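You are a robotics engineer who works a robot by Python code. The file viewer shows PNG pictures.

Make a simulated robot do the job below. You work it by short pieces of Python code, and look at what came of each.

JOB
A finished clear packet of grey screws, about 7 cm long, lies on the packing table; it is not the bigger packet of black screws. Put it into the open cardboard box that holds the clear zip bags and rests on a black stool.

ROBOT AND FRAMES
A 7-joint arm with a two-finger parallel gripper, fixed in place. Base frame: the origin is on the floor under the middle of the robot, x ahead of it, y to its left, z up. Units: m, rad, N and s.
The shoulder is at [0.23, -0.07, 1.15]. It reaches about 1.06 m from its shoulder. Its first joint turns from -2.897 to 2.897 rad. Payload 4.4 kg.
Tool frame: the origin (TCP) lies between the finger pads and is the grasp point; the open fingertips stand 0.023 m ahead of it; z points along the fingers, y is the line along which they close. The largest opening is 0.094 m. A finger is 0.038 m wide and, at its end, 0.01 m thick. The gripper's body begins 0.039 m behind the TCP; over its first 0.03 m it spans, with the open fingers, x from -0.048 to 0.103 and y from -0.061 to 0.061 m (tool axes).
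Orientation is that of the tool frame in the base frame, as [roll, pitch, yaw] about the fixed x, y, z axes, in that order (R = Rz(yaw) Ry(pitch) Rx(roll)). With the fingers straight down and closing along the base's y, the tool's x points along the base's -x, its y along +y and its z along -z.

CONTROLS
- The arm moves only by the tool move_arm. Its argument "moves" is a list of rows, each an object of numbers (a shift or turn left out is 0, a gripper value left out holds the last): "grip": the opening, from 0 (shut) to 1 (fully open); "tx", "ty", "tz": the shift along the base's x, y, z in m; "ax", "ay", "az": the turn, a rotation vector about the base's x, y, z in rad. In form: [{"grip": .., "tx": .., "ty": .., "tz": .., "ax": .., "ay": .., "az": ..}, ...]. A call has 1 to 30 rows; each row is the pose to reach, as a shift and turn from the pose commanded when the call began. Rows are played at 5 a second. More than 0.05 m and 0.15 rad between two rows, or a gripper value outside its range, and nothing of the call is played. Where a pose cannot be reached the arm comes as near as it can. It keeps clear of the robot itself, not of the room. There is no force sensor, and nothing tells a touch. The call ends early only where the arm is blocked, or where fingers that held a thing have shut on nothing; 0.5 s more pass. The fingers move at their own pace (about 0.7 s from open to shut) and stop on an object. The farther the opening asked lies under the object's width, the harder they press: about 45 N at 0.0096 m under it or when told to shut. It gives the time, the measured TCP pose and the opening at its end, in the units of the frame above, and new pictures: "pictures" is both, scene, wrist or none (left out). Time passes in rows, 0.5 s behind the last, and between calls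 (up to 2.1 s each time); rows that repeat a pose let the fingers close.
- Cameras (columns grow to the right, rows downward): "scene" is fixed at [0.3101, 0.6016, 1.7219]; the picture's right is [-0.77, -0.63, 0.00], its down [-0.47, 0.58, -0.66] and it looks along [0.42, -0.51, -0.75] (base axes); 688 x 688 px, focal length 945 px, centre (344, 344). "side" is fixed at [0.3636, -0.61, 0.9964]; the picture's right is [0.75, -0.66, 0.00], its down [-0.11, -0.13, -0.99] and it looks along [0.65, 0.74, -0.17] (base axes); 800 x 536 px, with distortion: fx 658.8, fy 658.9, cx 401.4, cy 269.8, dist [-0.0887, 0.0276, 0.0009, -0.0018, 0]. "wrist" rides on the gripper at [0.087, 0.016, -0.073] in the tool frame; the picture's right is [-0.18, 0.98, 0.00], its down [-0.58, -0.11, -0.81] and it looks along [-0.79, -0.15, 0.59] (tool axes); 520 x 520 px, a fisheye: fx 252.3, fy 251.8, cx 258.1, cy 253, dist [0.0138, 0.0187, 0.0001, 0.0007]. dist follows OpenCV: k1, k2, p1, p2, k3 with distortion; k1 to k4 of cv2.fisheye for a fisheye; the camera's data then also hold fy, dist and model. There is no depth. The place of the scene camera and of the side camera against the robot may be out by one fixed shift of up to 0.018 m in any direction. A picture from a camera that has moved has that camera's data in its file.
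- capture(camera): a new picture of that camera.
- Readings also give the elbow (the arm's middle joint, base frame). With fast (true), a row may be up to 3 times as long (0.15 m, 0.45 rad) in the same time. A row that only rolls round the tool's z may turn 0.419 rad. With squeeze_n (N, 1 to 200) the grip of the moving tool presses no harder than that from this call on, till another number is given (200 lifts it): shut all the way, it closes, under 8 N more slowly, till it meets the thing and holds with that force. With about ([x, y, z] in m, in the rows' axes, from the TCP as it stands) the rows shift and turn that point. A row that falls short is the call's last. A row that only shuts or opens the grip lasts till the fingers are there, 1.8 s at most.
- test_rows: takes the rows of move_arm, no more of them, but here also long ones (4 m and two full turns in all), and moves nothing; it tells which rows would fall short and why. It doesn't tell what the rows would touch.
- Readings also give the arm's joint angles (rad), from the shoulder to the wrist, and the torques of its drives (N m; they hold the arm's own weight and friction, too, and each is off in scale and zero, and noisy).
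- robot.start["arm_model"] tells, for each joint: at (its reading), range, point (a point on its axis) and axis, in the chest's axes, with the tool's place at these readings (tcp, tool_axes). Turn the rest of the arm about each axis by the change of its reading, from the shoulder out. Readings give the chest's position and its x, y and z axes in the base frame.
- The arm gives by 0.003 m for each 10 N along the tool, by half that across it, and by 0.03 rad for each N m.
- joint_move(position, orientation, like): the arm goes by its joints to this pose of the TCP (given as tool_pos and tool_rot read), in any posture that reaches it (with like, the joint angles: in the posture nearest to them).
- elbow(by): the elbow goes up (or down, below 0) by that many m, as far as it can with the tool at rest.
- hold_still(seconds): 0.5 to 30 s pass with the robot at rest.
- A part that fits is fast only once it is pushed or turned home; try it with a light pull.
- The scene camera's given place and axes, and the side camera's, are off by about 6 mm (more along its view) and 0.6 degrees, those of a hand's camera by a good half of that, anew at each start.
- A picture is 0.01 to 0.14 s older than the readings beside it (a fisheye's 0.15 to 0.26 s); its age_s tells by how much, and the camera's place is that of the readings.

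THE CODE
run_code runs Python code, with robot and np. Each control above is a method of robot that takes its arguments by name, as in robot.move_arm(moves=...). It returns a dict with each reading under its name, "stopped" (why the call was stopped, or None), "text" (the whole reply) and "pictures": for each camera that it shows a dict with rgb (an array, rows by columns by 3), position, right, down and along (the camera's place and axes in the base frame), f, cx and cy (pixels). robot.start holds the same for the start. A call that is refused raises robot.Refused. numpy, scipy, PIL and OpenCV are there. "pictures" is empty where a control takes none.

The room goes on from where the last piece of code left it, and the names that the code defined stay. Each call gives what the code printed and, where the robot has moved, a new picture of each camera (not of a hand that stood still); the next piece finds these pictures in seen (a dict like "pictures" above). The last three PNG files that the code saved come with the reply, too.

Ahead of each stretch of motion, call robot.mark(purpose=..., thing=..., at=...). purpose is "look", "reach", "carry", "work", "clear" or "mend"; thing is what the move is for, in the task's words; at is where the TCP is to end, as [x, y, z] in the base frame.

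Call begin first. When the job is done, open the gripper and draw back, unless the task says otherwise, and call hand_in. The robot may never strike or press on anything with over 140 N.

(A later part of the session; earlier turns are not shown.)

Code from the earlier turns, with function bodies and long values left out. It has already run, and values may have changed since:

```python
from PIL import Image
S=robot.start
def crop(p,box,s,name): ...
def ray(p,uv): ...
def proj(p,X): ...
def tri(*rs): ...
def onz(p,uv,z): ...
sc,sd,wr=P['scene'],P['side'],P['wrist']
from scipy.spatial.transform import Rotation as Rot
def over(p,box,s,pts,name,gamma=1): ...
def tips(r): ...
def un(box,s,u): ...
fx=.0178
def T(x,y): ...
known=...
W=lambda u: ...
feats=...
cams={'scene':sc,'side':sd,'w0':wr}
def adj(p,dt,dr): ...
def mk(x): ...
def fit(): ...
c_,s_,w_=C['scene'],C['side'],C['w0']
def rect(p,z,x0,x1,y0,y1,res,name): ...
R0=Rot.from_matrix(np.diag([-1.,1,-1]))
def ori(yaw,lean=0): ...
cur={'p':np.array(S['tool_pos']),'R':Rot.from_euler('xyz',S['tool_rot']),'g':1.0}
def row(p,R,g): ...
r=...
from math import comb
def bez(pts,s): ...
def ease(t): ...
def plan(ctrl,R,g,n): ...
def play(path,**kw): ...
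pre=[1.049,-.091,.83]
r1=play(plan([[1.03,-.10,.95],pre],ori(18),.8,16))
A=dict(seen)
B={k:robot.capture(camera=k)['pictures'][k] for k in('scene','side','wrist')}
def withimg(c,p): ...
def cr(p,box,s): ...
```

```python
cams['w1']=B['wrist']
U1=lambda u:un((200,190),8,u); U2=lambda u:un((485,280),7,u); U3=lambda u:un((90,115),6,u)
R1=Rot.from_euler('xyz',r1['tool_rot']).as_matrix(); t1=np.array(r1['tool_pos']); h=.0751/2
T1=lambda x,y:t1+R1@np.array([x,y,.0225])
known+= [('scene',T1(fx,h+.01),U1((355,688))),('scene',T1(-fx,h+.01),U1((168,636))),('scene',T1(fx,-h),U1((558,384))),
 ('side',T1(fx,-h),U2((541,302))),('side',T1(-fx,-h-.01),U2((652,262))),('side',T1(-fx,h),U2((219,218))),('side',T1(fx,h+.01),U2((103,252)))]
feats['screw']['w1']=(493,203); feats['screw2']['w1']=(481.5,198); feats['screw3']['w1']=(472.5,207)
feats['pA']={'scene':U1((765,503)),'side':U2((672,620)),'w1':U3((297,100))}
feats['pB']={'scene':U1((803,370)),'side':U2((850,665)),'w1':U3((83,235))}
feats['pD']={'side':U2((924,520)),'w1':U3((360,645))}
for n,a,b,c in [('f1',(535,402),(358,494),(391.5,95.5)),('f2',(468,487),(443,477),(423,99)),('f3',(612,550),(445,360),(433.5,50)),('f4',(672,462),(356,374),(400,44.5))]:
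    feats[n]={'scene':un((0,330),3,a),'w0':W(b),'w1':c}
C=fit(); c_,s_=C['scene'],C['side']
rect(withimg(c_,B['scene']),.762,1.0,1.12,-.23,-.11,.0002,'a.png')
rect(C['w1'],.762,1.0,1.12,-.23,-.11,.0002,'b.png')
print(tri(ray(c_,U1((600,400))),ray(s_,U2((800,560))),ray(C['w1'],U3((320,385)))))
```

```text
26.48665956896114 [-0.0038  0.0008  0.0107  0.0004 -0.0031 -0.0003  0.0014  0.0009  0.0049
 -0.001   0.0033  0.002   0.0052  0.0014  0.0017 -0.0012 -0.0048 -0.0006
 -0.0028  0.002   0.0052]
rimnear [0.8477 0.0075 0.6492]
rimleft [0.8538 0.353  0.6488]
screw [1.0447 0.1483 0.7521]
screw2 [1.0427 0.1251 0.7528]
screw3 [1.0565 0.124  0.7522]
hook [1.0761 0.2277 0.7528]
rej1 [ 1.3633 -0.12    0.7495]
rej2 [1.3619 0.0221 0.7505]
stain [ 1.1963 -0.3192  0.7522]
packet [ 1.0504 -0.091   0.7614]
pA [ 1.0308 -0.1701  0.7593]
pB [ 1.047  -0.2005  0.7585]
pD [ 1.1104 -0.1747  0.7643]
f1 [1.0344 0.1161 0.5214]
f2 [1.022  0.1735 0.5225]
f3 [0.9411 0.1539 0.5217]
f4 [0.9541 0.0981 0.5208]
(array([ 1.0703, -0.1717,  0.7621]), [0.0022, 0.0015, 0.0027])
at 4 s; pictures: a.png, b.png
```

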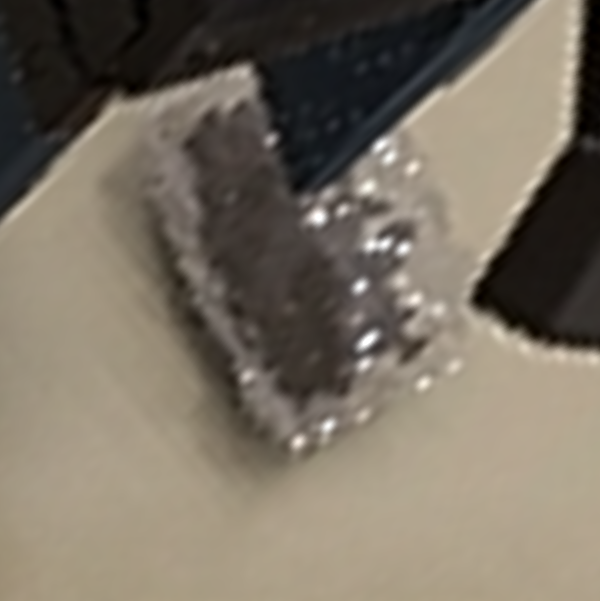

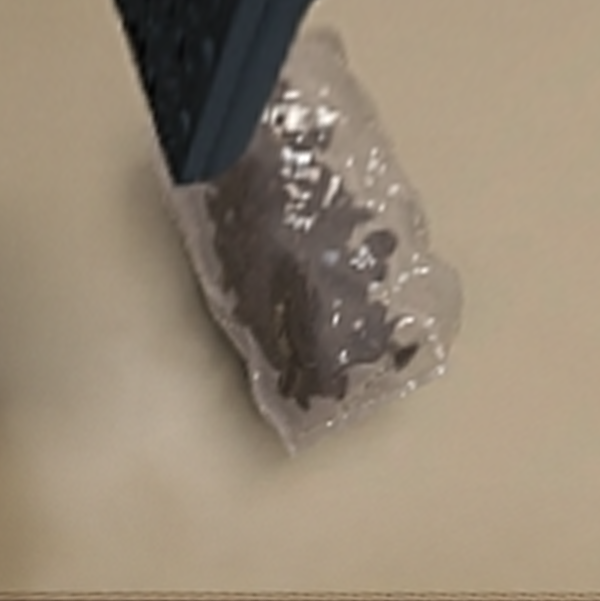

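```python
pre=[1.070,-.170,.815]
t=robot.test_rows(moves=[row(pre,ori(25),.8),row([1.070,-.170,.776],ori(25),.8)]); print(t['text'])
if 'every row is in reach' in t['text']:
    robot.mark(purpose='reach',thing='clear packet of grey screws',at=pre)
    r2=play(plan([[1.070,-.170,.83],pre],ori(25),.8,6))
```

```text
every row is in reach
time_s: 5.9
tool_pos: [1.07, -0.1698, 0.8152]
tool_rot: [-3.137, -0.005, -2.706]
gripper_width: 0.0751
joint angles: [0.143, 1.436, 0.087, 0.672, -0.106, 1.035, -0.511]
joint torques: [2.78, -44.82, 4.32, -10.63, 0.19, -0.65, 0.31]
elbow: [0.6922, -0.1341, 1.1723]
joints allow a turn about the tool's z of: [3.84, -2.618]
chest position: [0.231, 0.0, 1.1506]
chest axes: [[1.0, -0.0001, -0.0018], [0.0001, 1.0, 0.0004], [0.0018, -0.0004, 1.0]]
at 6 s; pictures: scene, wrist, side
```

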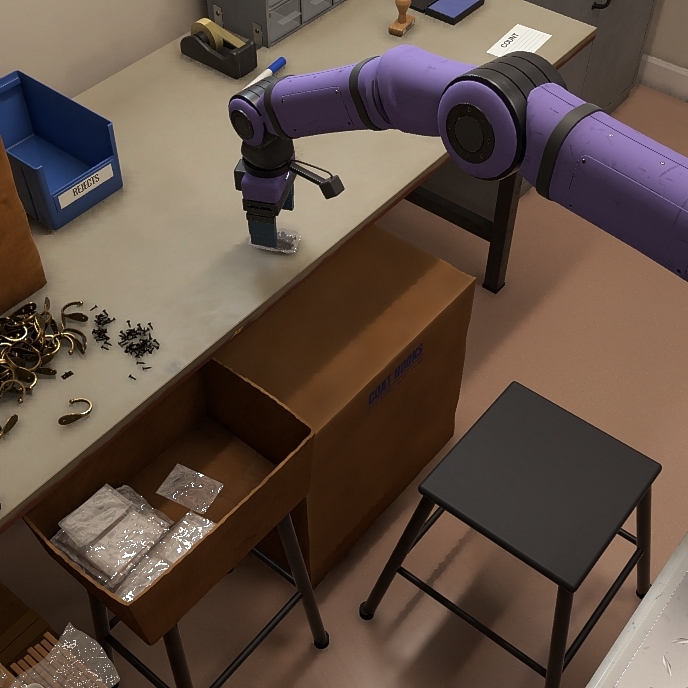

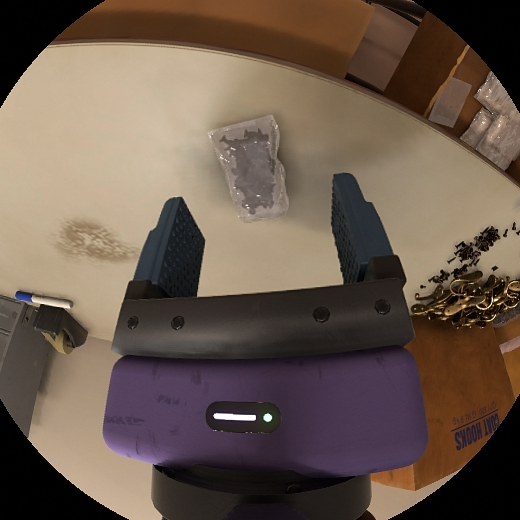

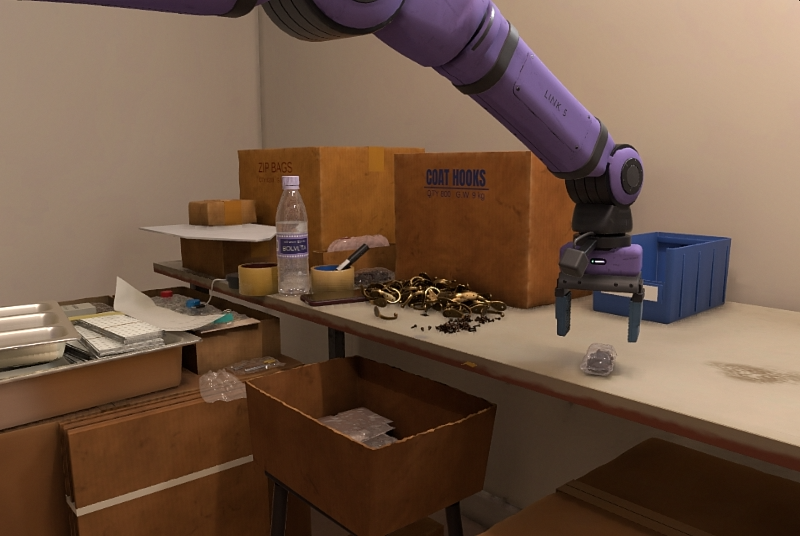

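```python
G=[1.070,-.170,.777]
robot.mark(purpose='reach',thing='clear packet of grey screws',at=G)
r3=play(plan([G],ori(25),.8,4)+[(np.array(G),ori(25),0.0)],squeeze_n=20)
```

```text
time_s: 9.6
tool_pos: [1.0691, -0.1694, 0.7781]
tool_rot: [3.14, -0.003, -2.707]
gripper_width: 0.0345
joint angles: [0.141, 1.517, 0.087, 0.595, -0.105, 1.033, -0.518]
joint torques: [2.84, -44.0, 4.74, -10.59, 0.24, -0.76, 0.19]
elbow: [0.6932, -0.1313, 1.1345]
joints allow a turn about the tool's z of: [3.665, -2.618]
chest position: [0.2309, 0.0, 1.1506]
chest axes: [[1.0, 0.0, -0.0018], [0.0, 1.0, 0.0004], [0.0018, -0.0004, 1.0]]
at 10 s; pictures: scene, wrist, side
```

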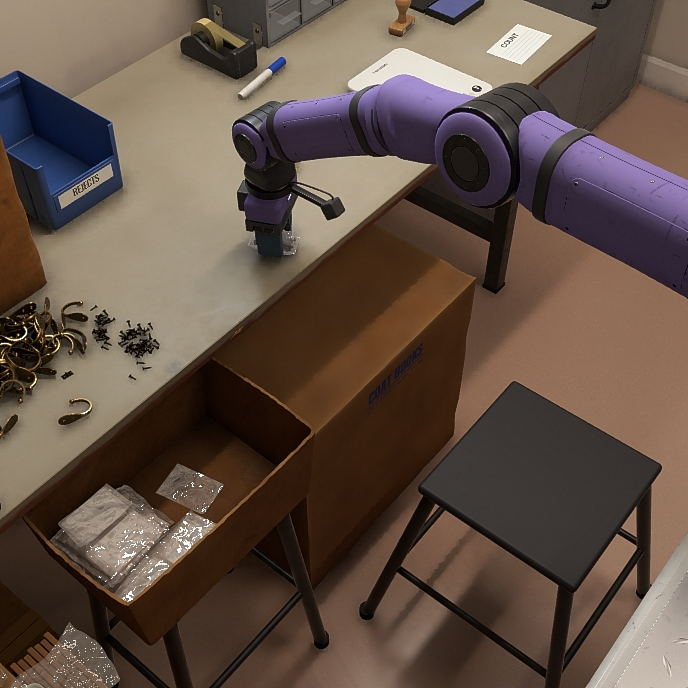

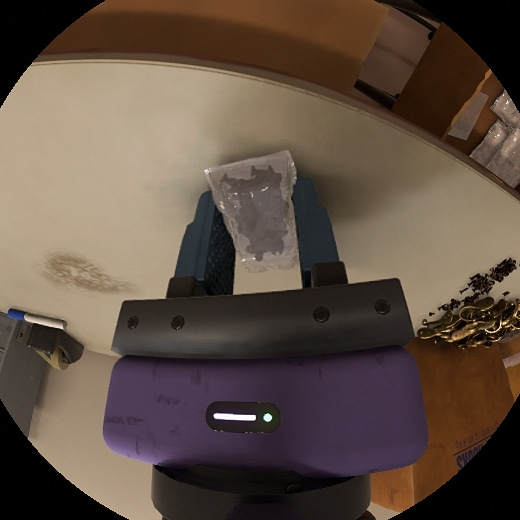

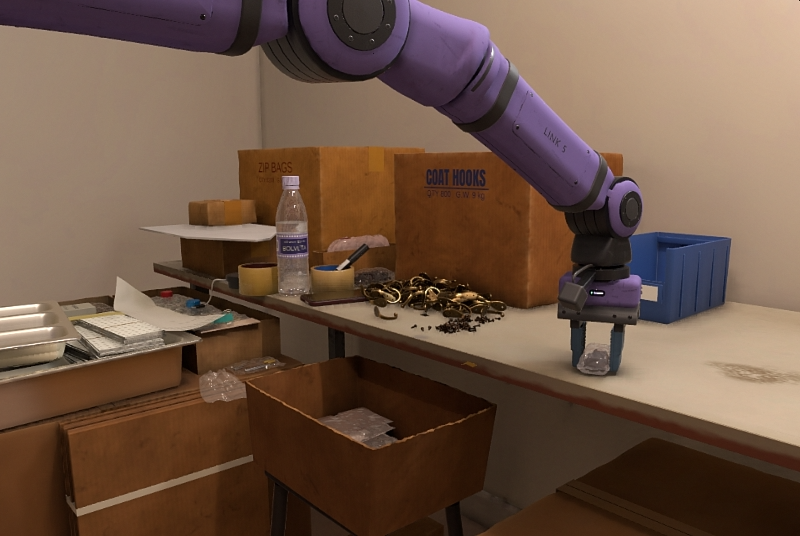

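```python
H=[.918,.09,.745]
path=plan([[1.068,-.168,.89],[.915,.09,.90],H],ori(-68),0.0,18)
for p,R,g in path: print(p.round(3),end=' ')
t=robot.test_rows(moves=[row(*w) for w in path]+[row([.937,.09,.548],ori(-68),0)]); print(t['text'])
if 'every row is in reach' in t['text']:
    robot.mark(purpose='carry',thing='clear packet of grey screws',at=H)
    r4=play(path)
```

```text
[ 1.07  -0.17   0.781] [ 1.069 -0.168  0.791] [ 1.066 -0.163  0.805] [ 1.059 -0.152  0.822] [ 1.049 -0.135  0.837] [ 1.036 -0.113  0.849] [ 1.021 -0.088  0.857] [ 1.004 -0.06   0.861] [ 0.987 -0.031  0.861] [ 0.971 -0.003  0.856] [0.955 0.024 0.847] [0.941 0.048 0.832] [0.93  0.067 0.814] [0.923 0.08  0.794] [0.919 0.087 0.774] [0.918 0.089 0.759] [0.918 0.09  0.749] [0.918 0.09  0.745] every row is in reach
time_s: 13.5
tool_pos: [0.9177, 0.0909, 0.7463]
tool_rot: [-3.141, 0.002, 1.96]
gripper_width: 0.0345
joint angles: [-0.368, 1.264, -0.223, 1.349, 0.396, 0.572, 1.145]
joint torques: [2.23, -40.62, 0.9, -7.09, 0.17, -0.7, 0.28]
elbow: [0.6612, 0.0864, 1.2508]
joints allow a turn about the tool's z of: [2.269, -5.061]
chest position: [0.2314, 0.0012, 1.1485]
chest axes: [[1.0, 0.0001, -0.0017], [-0.0001, 1.0, -0.0002], [0.0017, 0.0002, 1.0]]
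at 14 s; pictures: scene, wrist, side
```

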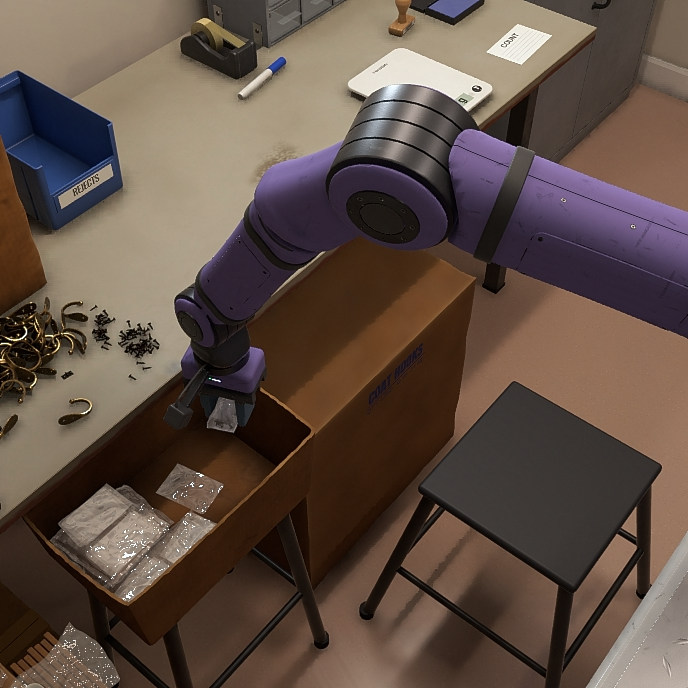

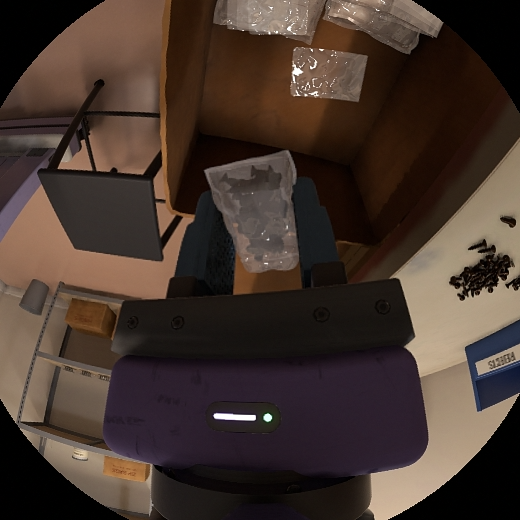

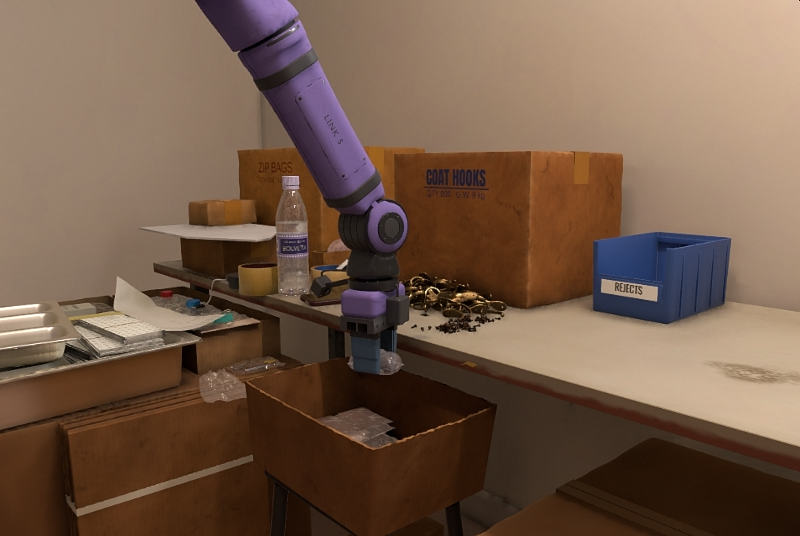

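```python
cams['w2']=seen['wrist']
for n,u in [('f1',(359,101)),('f2',(367,55)),('f3',(293,47)),('f4',(290,95))]: feats[n]['w2']=u
feats['rimnear']['w2']=(171,211)
C=fit(); w2=C['w2']
print('rim',[onz(w2,u,.65) for u in [(169,10),(165,80),(165,150),(172,208),(190,214),(340,241),(370,244)]])
print('table',[onz(w2,u,.75) for u in [(392,277),(450,218),(515,143)]])
print('floor',[onz(w2,u,.52) for u in [(199,133),(352,166),(212,30)]])
rect(w2,.521,.82,1.12,-.02,.30,.0004,'a.png')
```

```text
30.93713139725061 [-0.0033  0.0012  0.009   0.001  -0.0023 -0.0022  0.0037  0.0027  0.0038
 -0.0015  0.0025  0.0036  0.0051  0.001   0.0007 -0.0017 -0.0051 -0.0021
 -0.003   0.0007  0.0045]
rimnear [0.8476 0.0072 0.6485]
rimleft [0.853  0.3514 0.649 ]
screw [1.0436 0.1473 0.7523]
screw2 [1.0415 0.1242 0.7531]
screw3 [1.0553 0.1231 0.7525]
hook [1.0748 0.2265 0.7529]
rej1 [ 1.3617 -0.1207  0.7502]
rej2 [1.3601 0.0212 0.7509]
stain [ 1.1952 -0.3198  0.7528]
packet [ 1.0495 -0.0917  0.7618]
pA [ 1.0297 -0.171   0.7598]
pB [ 1.0458 -0.2014  0.7591]
pD [ 1.109  -0.1756  0.765 ]
f1 [1.0333 0.1141 0.523 ]
f2 [1.0203 0.1706 0.5239]
f3 [0.9404 0.1521 0.5227]
f4 [0.9526 0.0964 0.5221]
rim [array([0.8474, 0.1773, 0.65  ]), array([0.8469, 0.1323, 0.65  ]), array([0.8463, 0.0768, 0.65  ]), array([0.8496, 0.0139, 0.65  ]), array([0.8669, 0.0085, 0.65  ]), array([ 1.0253, -0.0012,  0.65  ]), array([1.0637, 0.0016, 0.65  ])]
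table [array([0.9951, 0.0864, 0.75  ]), array([0.9935, 0.1372, 0.75  ]), array([0.9938, 0.1802, 0.75  ])]
floor [array([0.8527, 0.0248, 0.52  ]), array([1.068, 0.019, 0.52 ]), array([0.8554, 0.1543, 0.52  ])]
at 14 s; pictures: a.png
```

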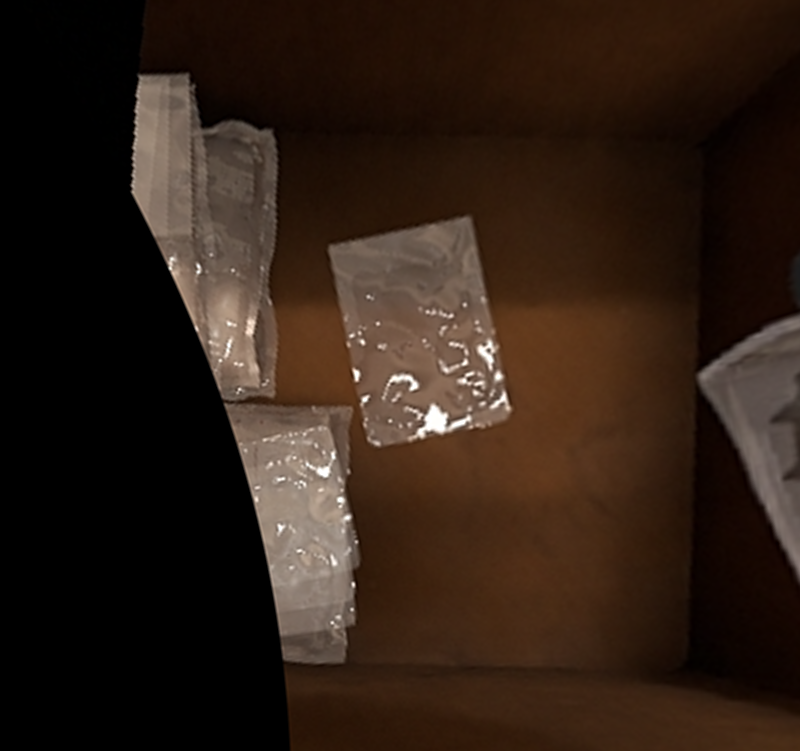

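```python
D=[.928,.088,.547]
robot.mark(purpose='carry',thing='clear packet of grey screws',at=D)
r5=play(plan([[.917,.09,.66],[.929,.088,.63],D],ori(-68),0.0,11))
```

```text
time_s: 16.0
tool_pos: [0.927, 0.0888, 0.5486]
tool_rot: [-3.141, 0.002, 1.961]
gripper_width: 0.0345
joint angles: [-0.33, 1.698, -0.225, 0.894, 0.408, 0.585, 1.196]
joint torques: [2.63, -40.9, 1.84, -7.22, 0.25, -0.67, 0.16]
elbow: [0.6629, 0.0682, 1.0503]
joints allow a turn about the tool's z of: [2.094, -4.887]
chest position: [0.2315, 0.0011, 1.1485]
chest axes: [[1.0, 0.0, -0.0017], [0.0, 1.0, -0.0001], [0.0017, 0.0001, 1.0]]
at 16 s; pictures: scene, wrist, side
```

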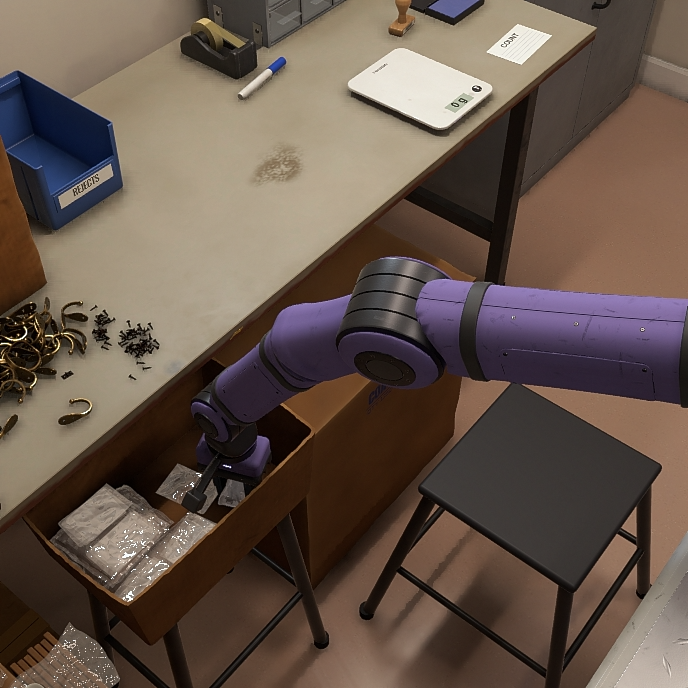

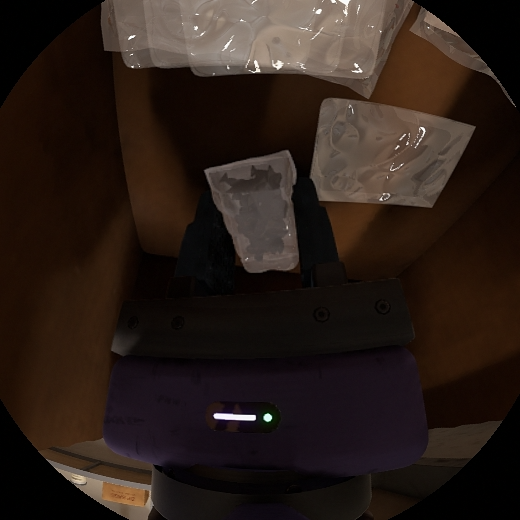

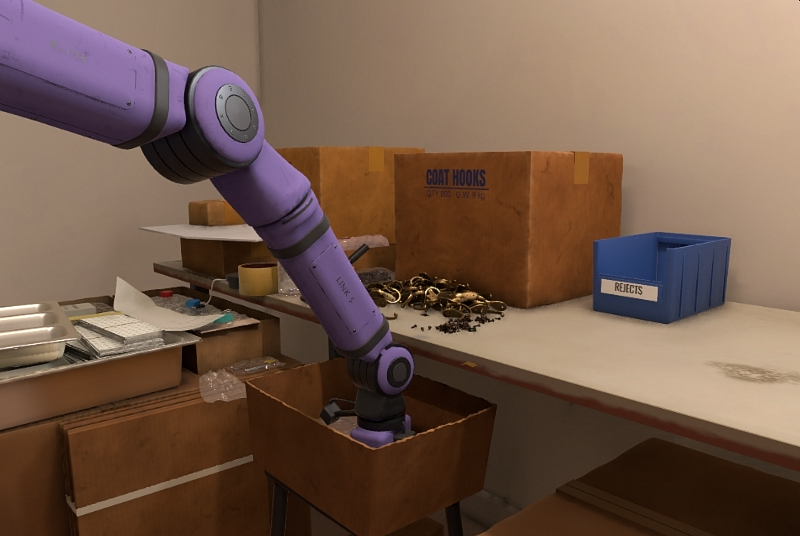

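```python
cams['w3']=seen['wrist']
for n,u in [('f1',(432,208)),('f2',(475,126)),('f3',(322,97)),('f4',(309,198))]: feats[n]['w3']=u
del feats['f4']['w3']
feats['fc1']={'w2':(199,133),'w3':(141,252)}
feats['fc2']={'w2':(352,166),'w3':(398,277),'scene':un((0,330),3,(620,262))}
C=fit()
over(cams['w3'],(90,60,490,320),3,[],'a.png',.5)
over(withimg(C['scene'],seen['scene']),(150,420,300,540),7,[],'b.png',.6)
```

```text
69.83649023250265 [-0.0047  0.0008  0.0103 -0.0007 -0.0015 -0.0014  0.0034  0.0015  0.0011
 -0.0001  0.0016  0.003   0.0035 -0.0006 -0.0021 -0.0005 -0.004  -0.0032
  0.0009 -0.0042 -0.0003]
rimnear [0.8467 0.0062 0.6476]
rimleft [0.8521 0.3521 0.6464]
screw [1.0434 0.1481 0.7508]
screw2 [1.0413 0.125  0.7517]
screw3 [1.0552 0.1238 0.7511]
hook [1.0749 0.2274 0.7505]
rej1 [ 1.3628 -0.1195  0.7494]
rej2 [1.361  0.0227 0.7498]
stain [ 1.1959 -0.3197  0.7525]
packet [ 1.0498 -0.0913  0.761 ]
pA [ 1.0297 -0.1716  0.7597]
pB [ 1.0458 -0.202   0.7593]
pD [ 1.1092 -0.176   0.7654]
f1 [1.0336 0.1134 0.5162]
f2 [1.0212 0.1707 0.5148]
f3 [0.9387 0.1533 0.5169]
f4 [0.952  0.0963 0.5189]
fc1 [0.8485 0.0225 0.5132]
fc2 [1.0765 0.0165 0.5055]
at 16 s; pictures: a.png, b.png
```

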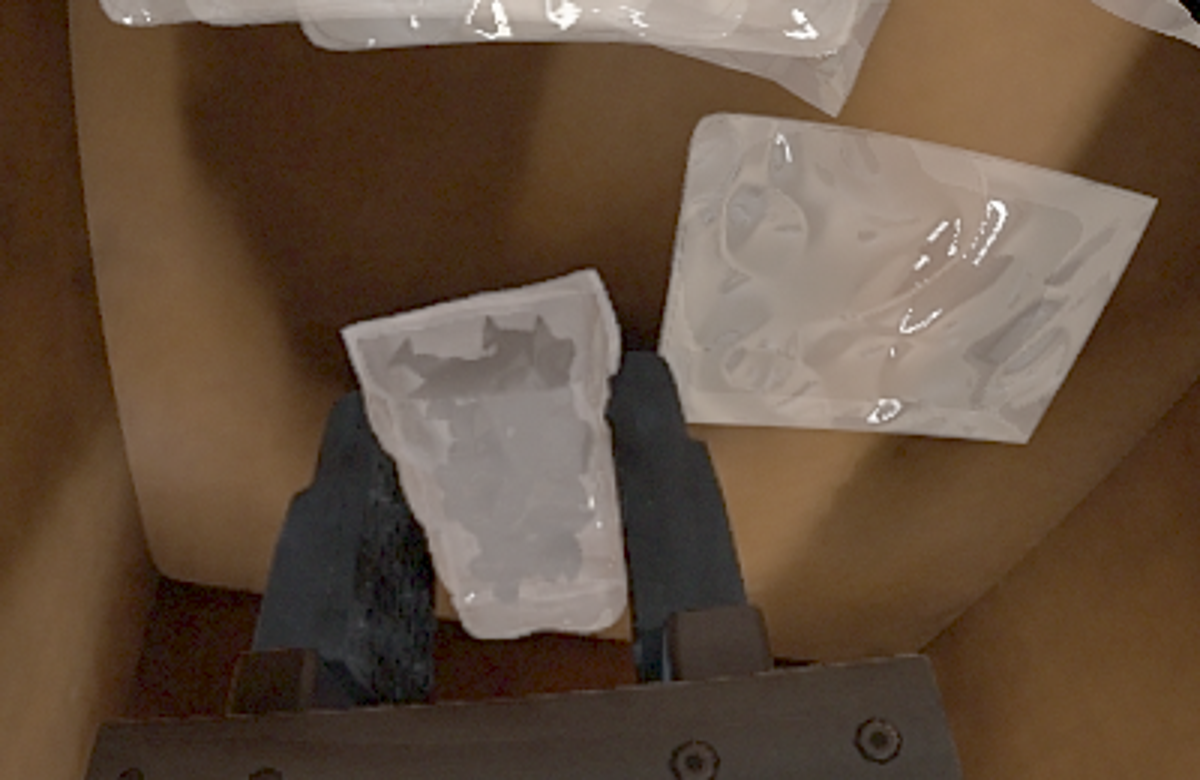

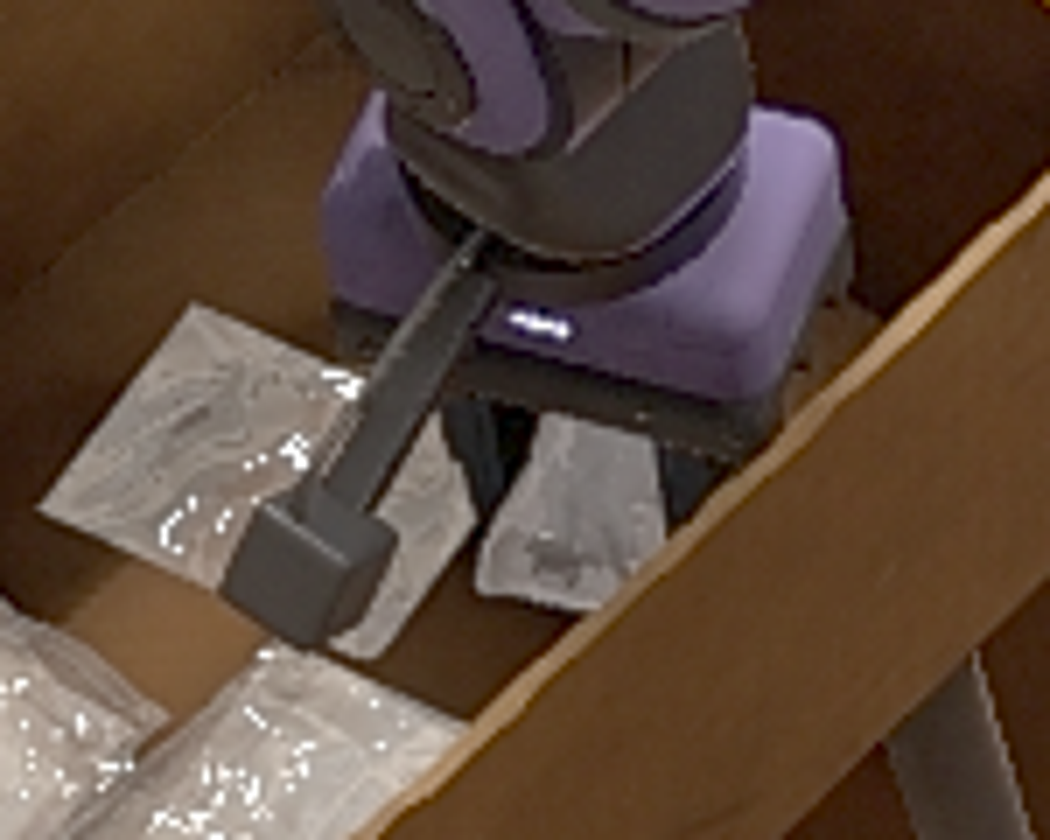

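```python
D=np.array([.928,.088,.5405])
robot.mark(purpose='carry',thing='clear packet of grey screws',at=D.tolist())
r6=play(plan([D],ori(-68),0.0,2))
if r6['stopped'] is None:
    E=[.915,.09,.83]
    robot.mark(purpose='clear',thing='clear packet of grey screws',at=E)
    up=plan([[.929,.088,.63],[.915,.09,.64],E],ori(-68),0.66,12)
    up=[(p,R,.66 if p[2]<.76 else min(1,.66+.34*(p[2]-.76)/.06)) for p,R,g in up]
    r7=play([(D,ori(-68),.66)]+up)
```

```text
time_s: 16.7
tool_pos: [0.9283, 0.0889, 0.546]
tool_rot: [-3.141, 0.004, 1.961]
gripper_width: 0.0343
joint angles: [-0.33, 1.709, -0.229, 0.878, 0.407, 0.592, 1.201]
joint torques: [1.8, -34.41, 2.36, -7.05, 0.4, -1.12, 0.3]
elbow: [0.663, 0.071, 1.0445]
joints allow a turn about the tool's z of: [2.094, -4.887]
chest position: [0.231, 0.001, 1.1486]
chest axes: [[1.0, 0.0, -0.0013], [0.0, 1.0, 0.0], [0.0013, 0.0, 1.0]]
time_s: 19.9
tool_pos: [0.9144, 0.0906, 0.8311]
tool_rot: [-3.14, -0.001, 1.957]
gripper_width: 0.0935
joint angles: [-0.387, 1.112, -0.248, 1.447, 0.382, 0.634, 1.148]
joint torques: [1.99, -37.91, 0.76, -7.64, 0.19, -0.51, 0.26]
elbow: [0.6387, 0.0843, 1.3258]
joints allow a turn about the tool's z of: [2.269, -5.061]
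chest position: [0.2314, 0.0012, 1.1485]
chest axes: [[1.0, 0.0, -0.0016], [0.0, 1.0, -0.0001], [0.0016, 0.0001, 1.0]]
at 20 s; pictures: scene, wrist, side
```

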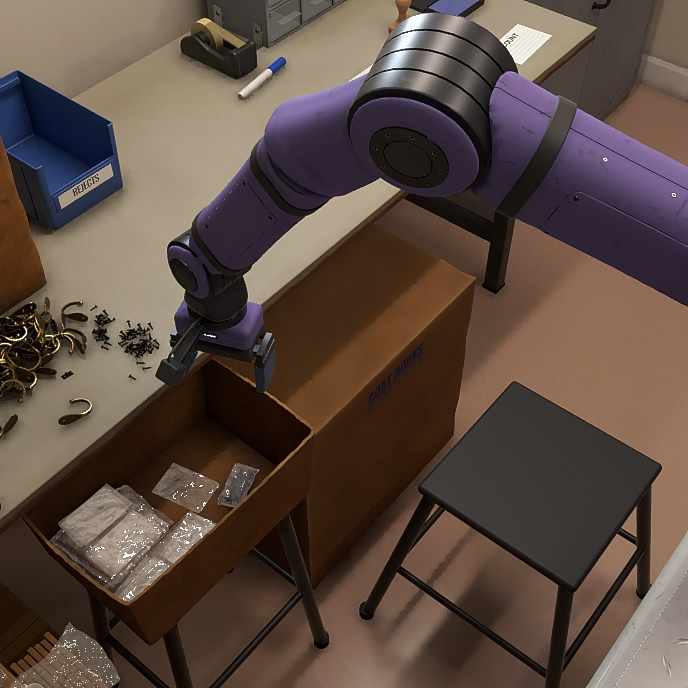

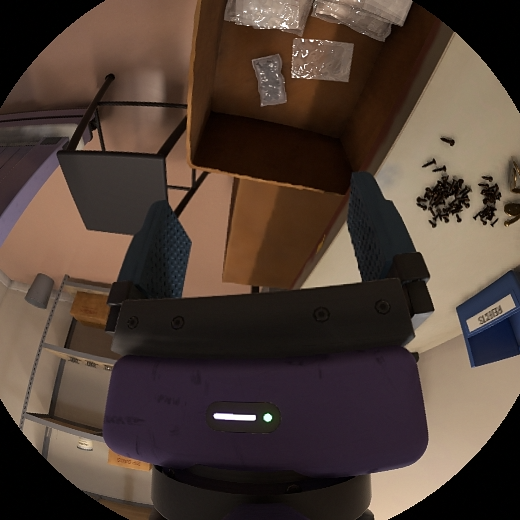

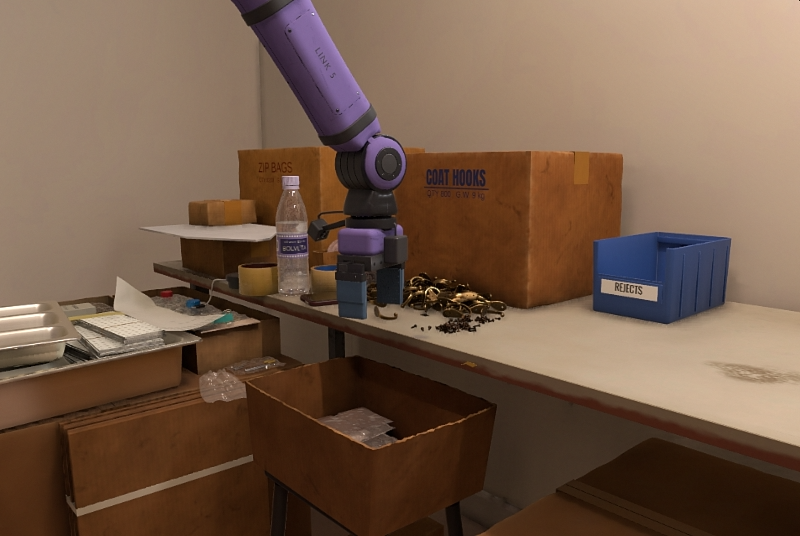

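```python
Image.fromarray(np.hstack([cr(sc,(140,440,280,540),5),cr(seen['scene'],(140,440,280,540),5)])).save('a.png')
for a,b in [((178,463.5),(174,462)),((155.5,492),(151.5,490.5)),((223.5,483.5),(220,482))]:
    print(onz(c_,b,.52)-onz(c_,a,.52))
print('packet',tri(ray(c_,(238,485)),ray(seen['wrist'],(270,80))))
```

```text
[0.0068 0.002  0.    ]
[0.0067 0.002  0.    ]
[0.006  0.0014 0.    ]
packet (array([0.9341, 0.0833, 0.5209]), [0.0027, 0.0027])
at 20 s; pictures: a.png
```

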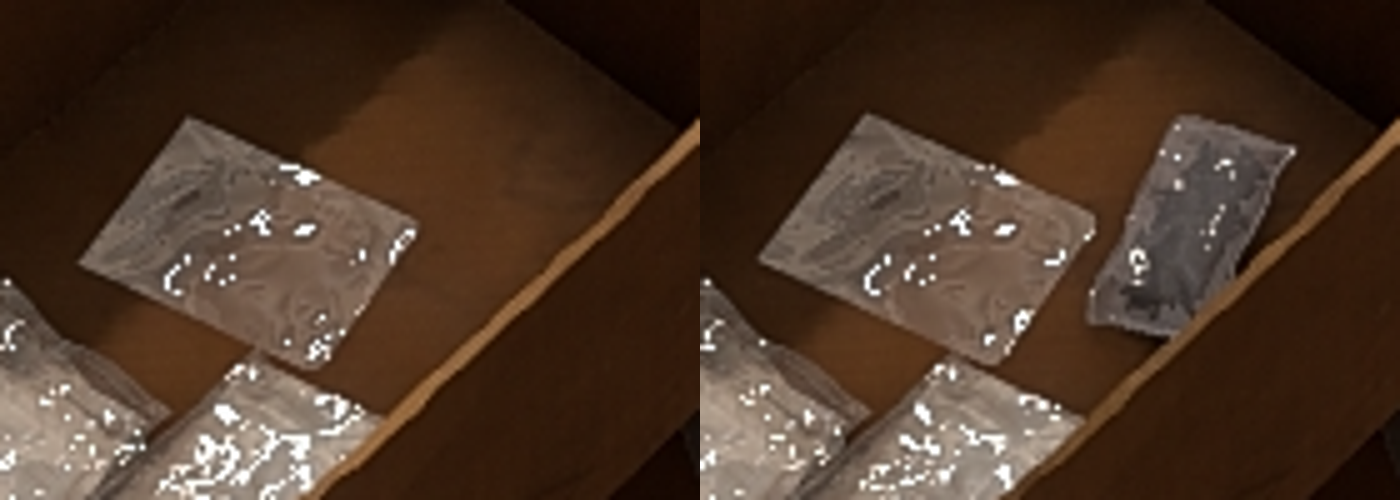

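Request:
hand_in()

```text
Handed in.
```

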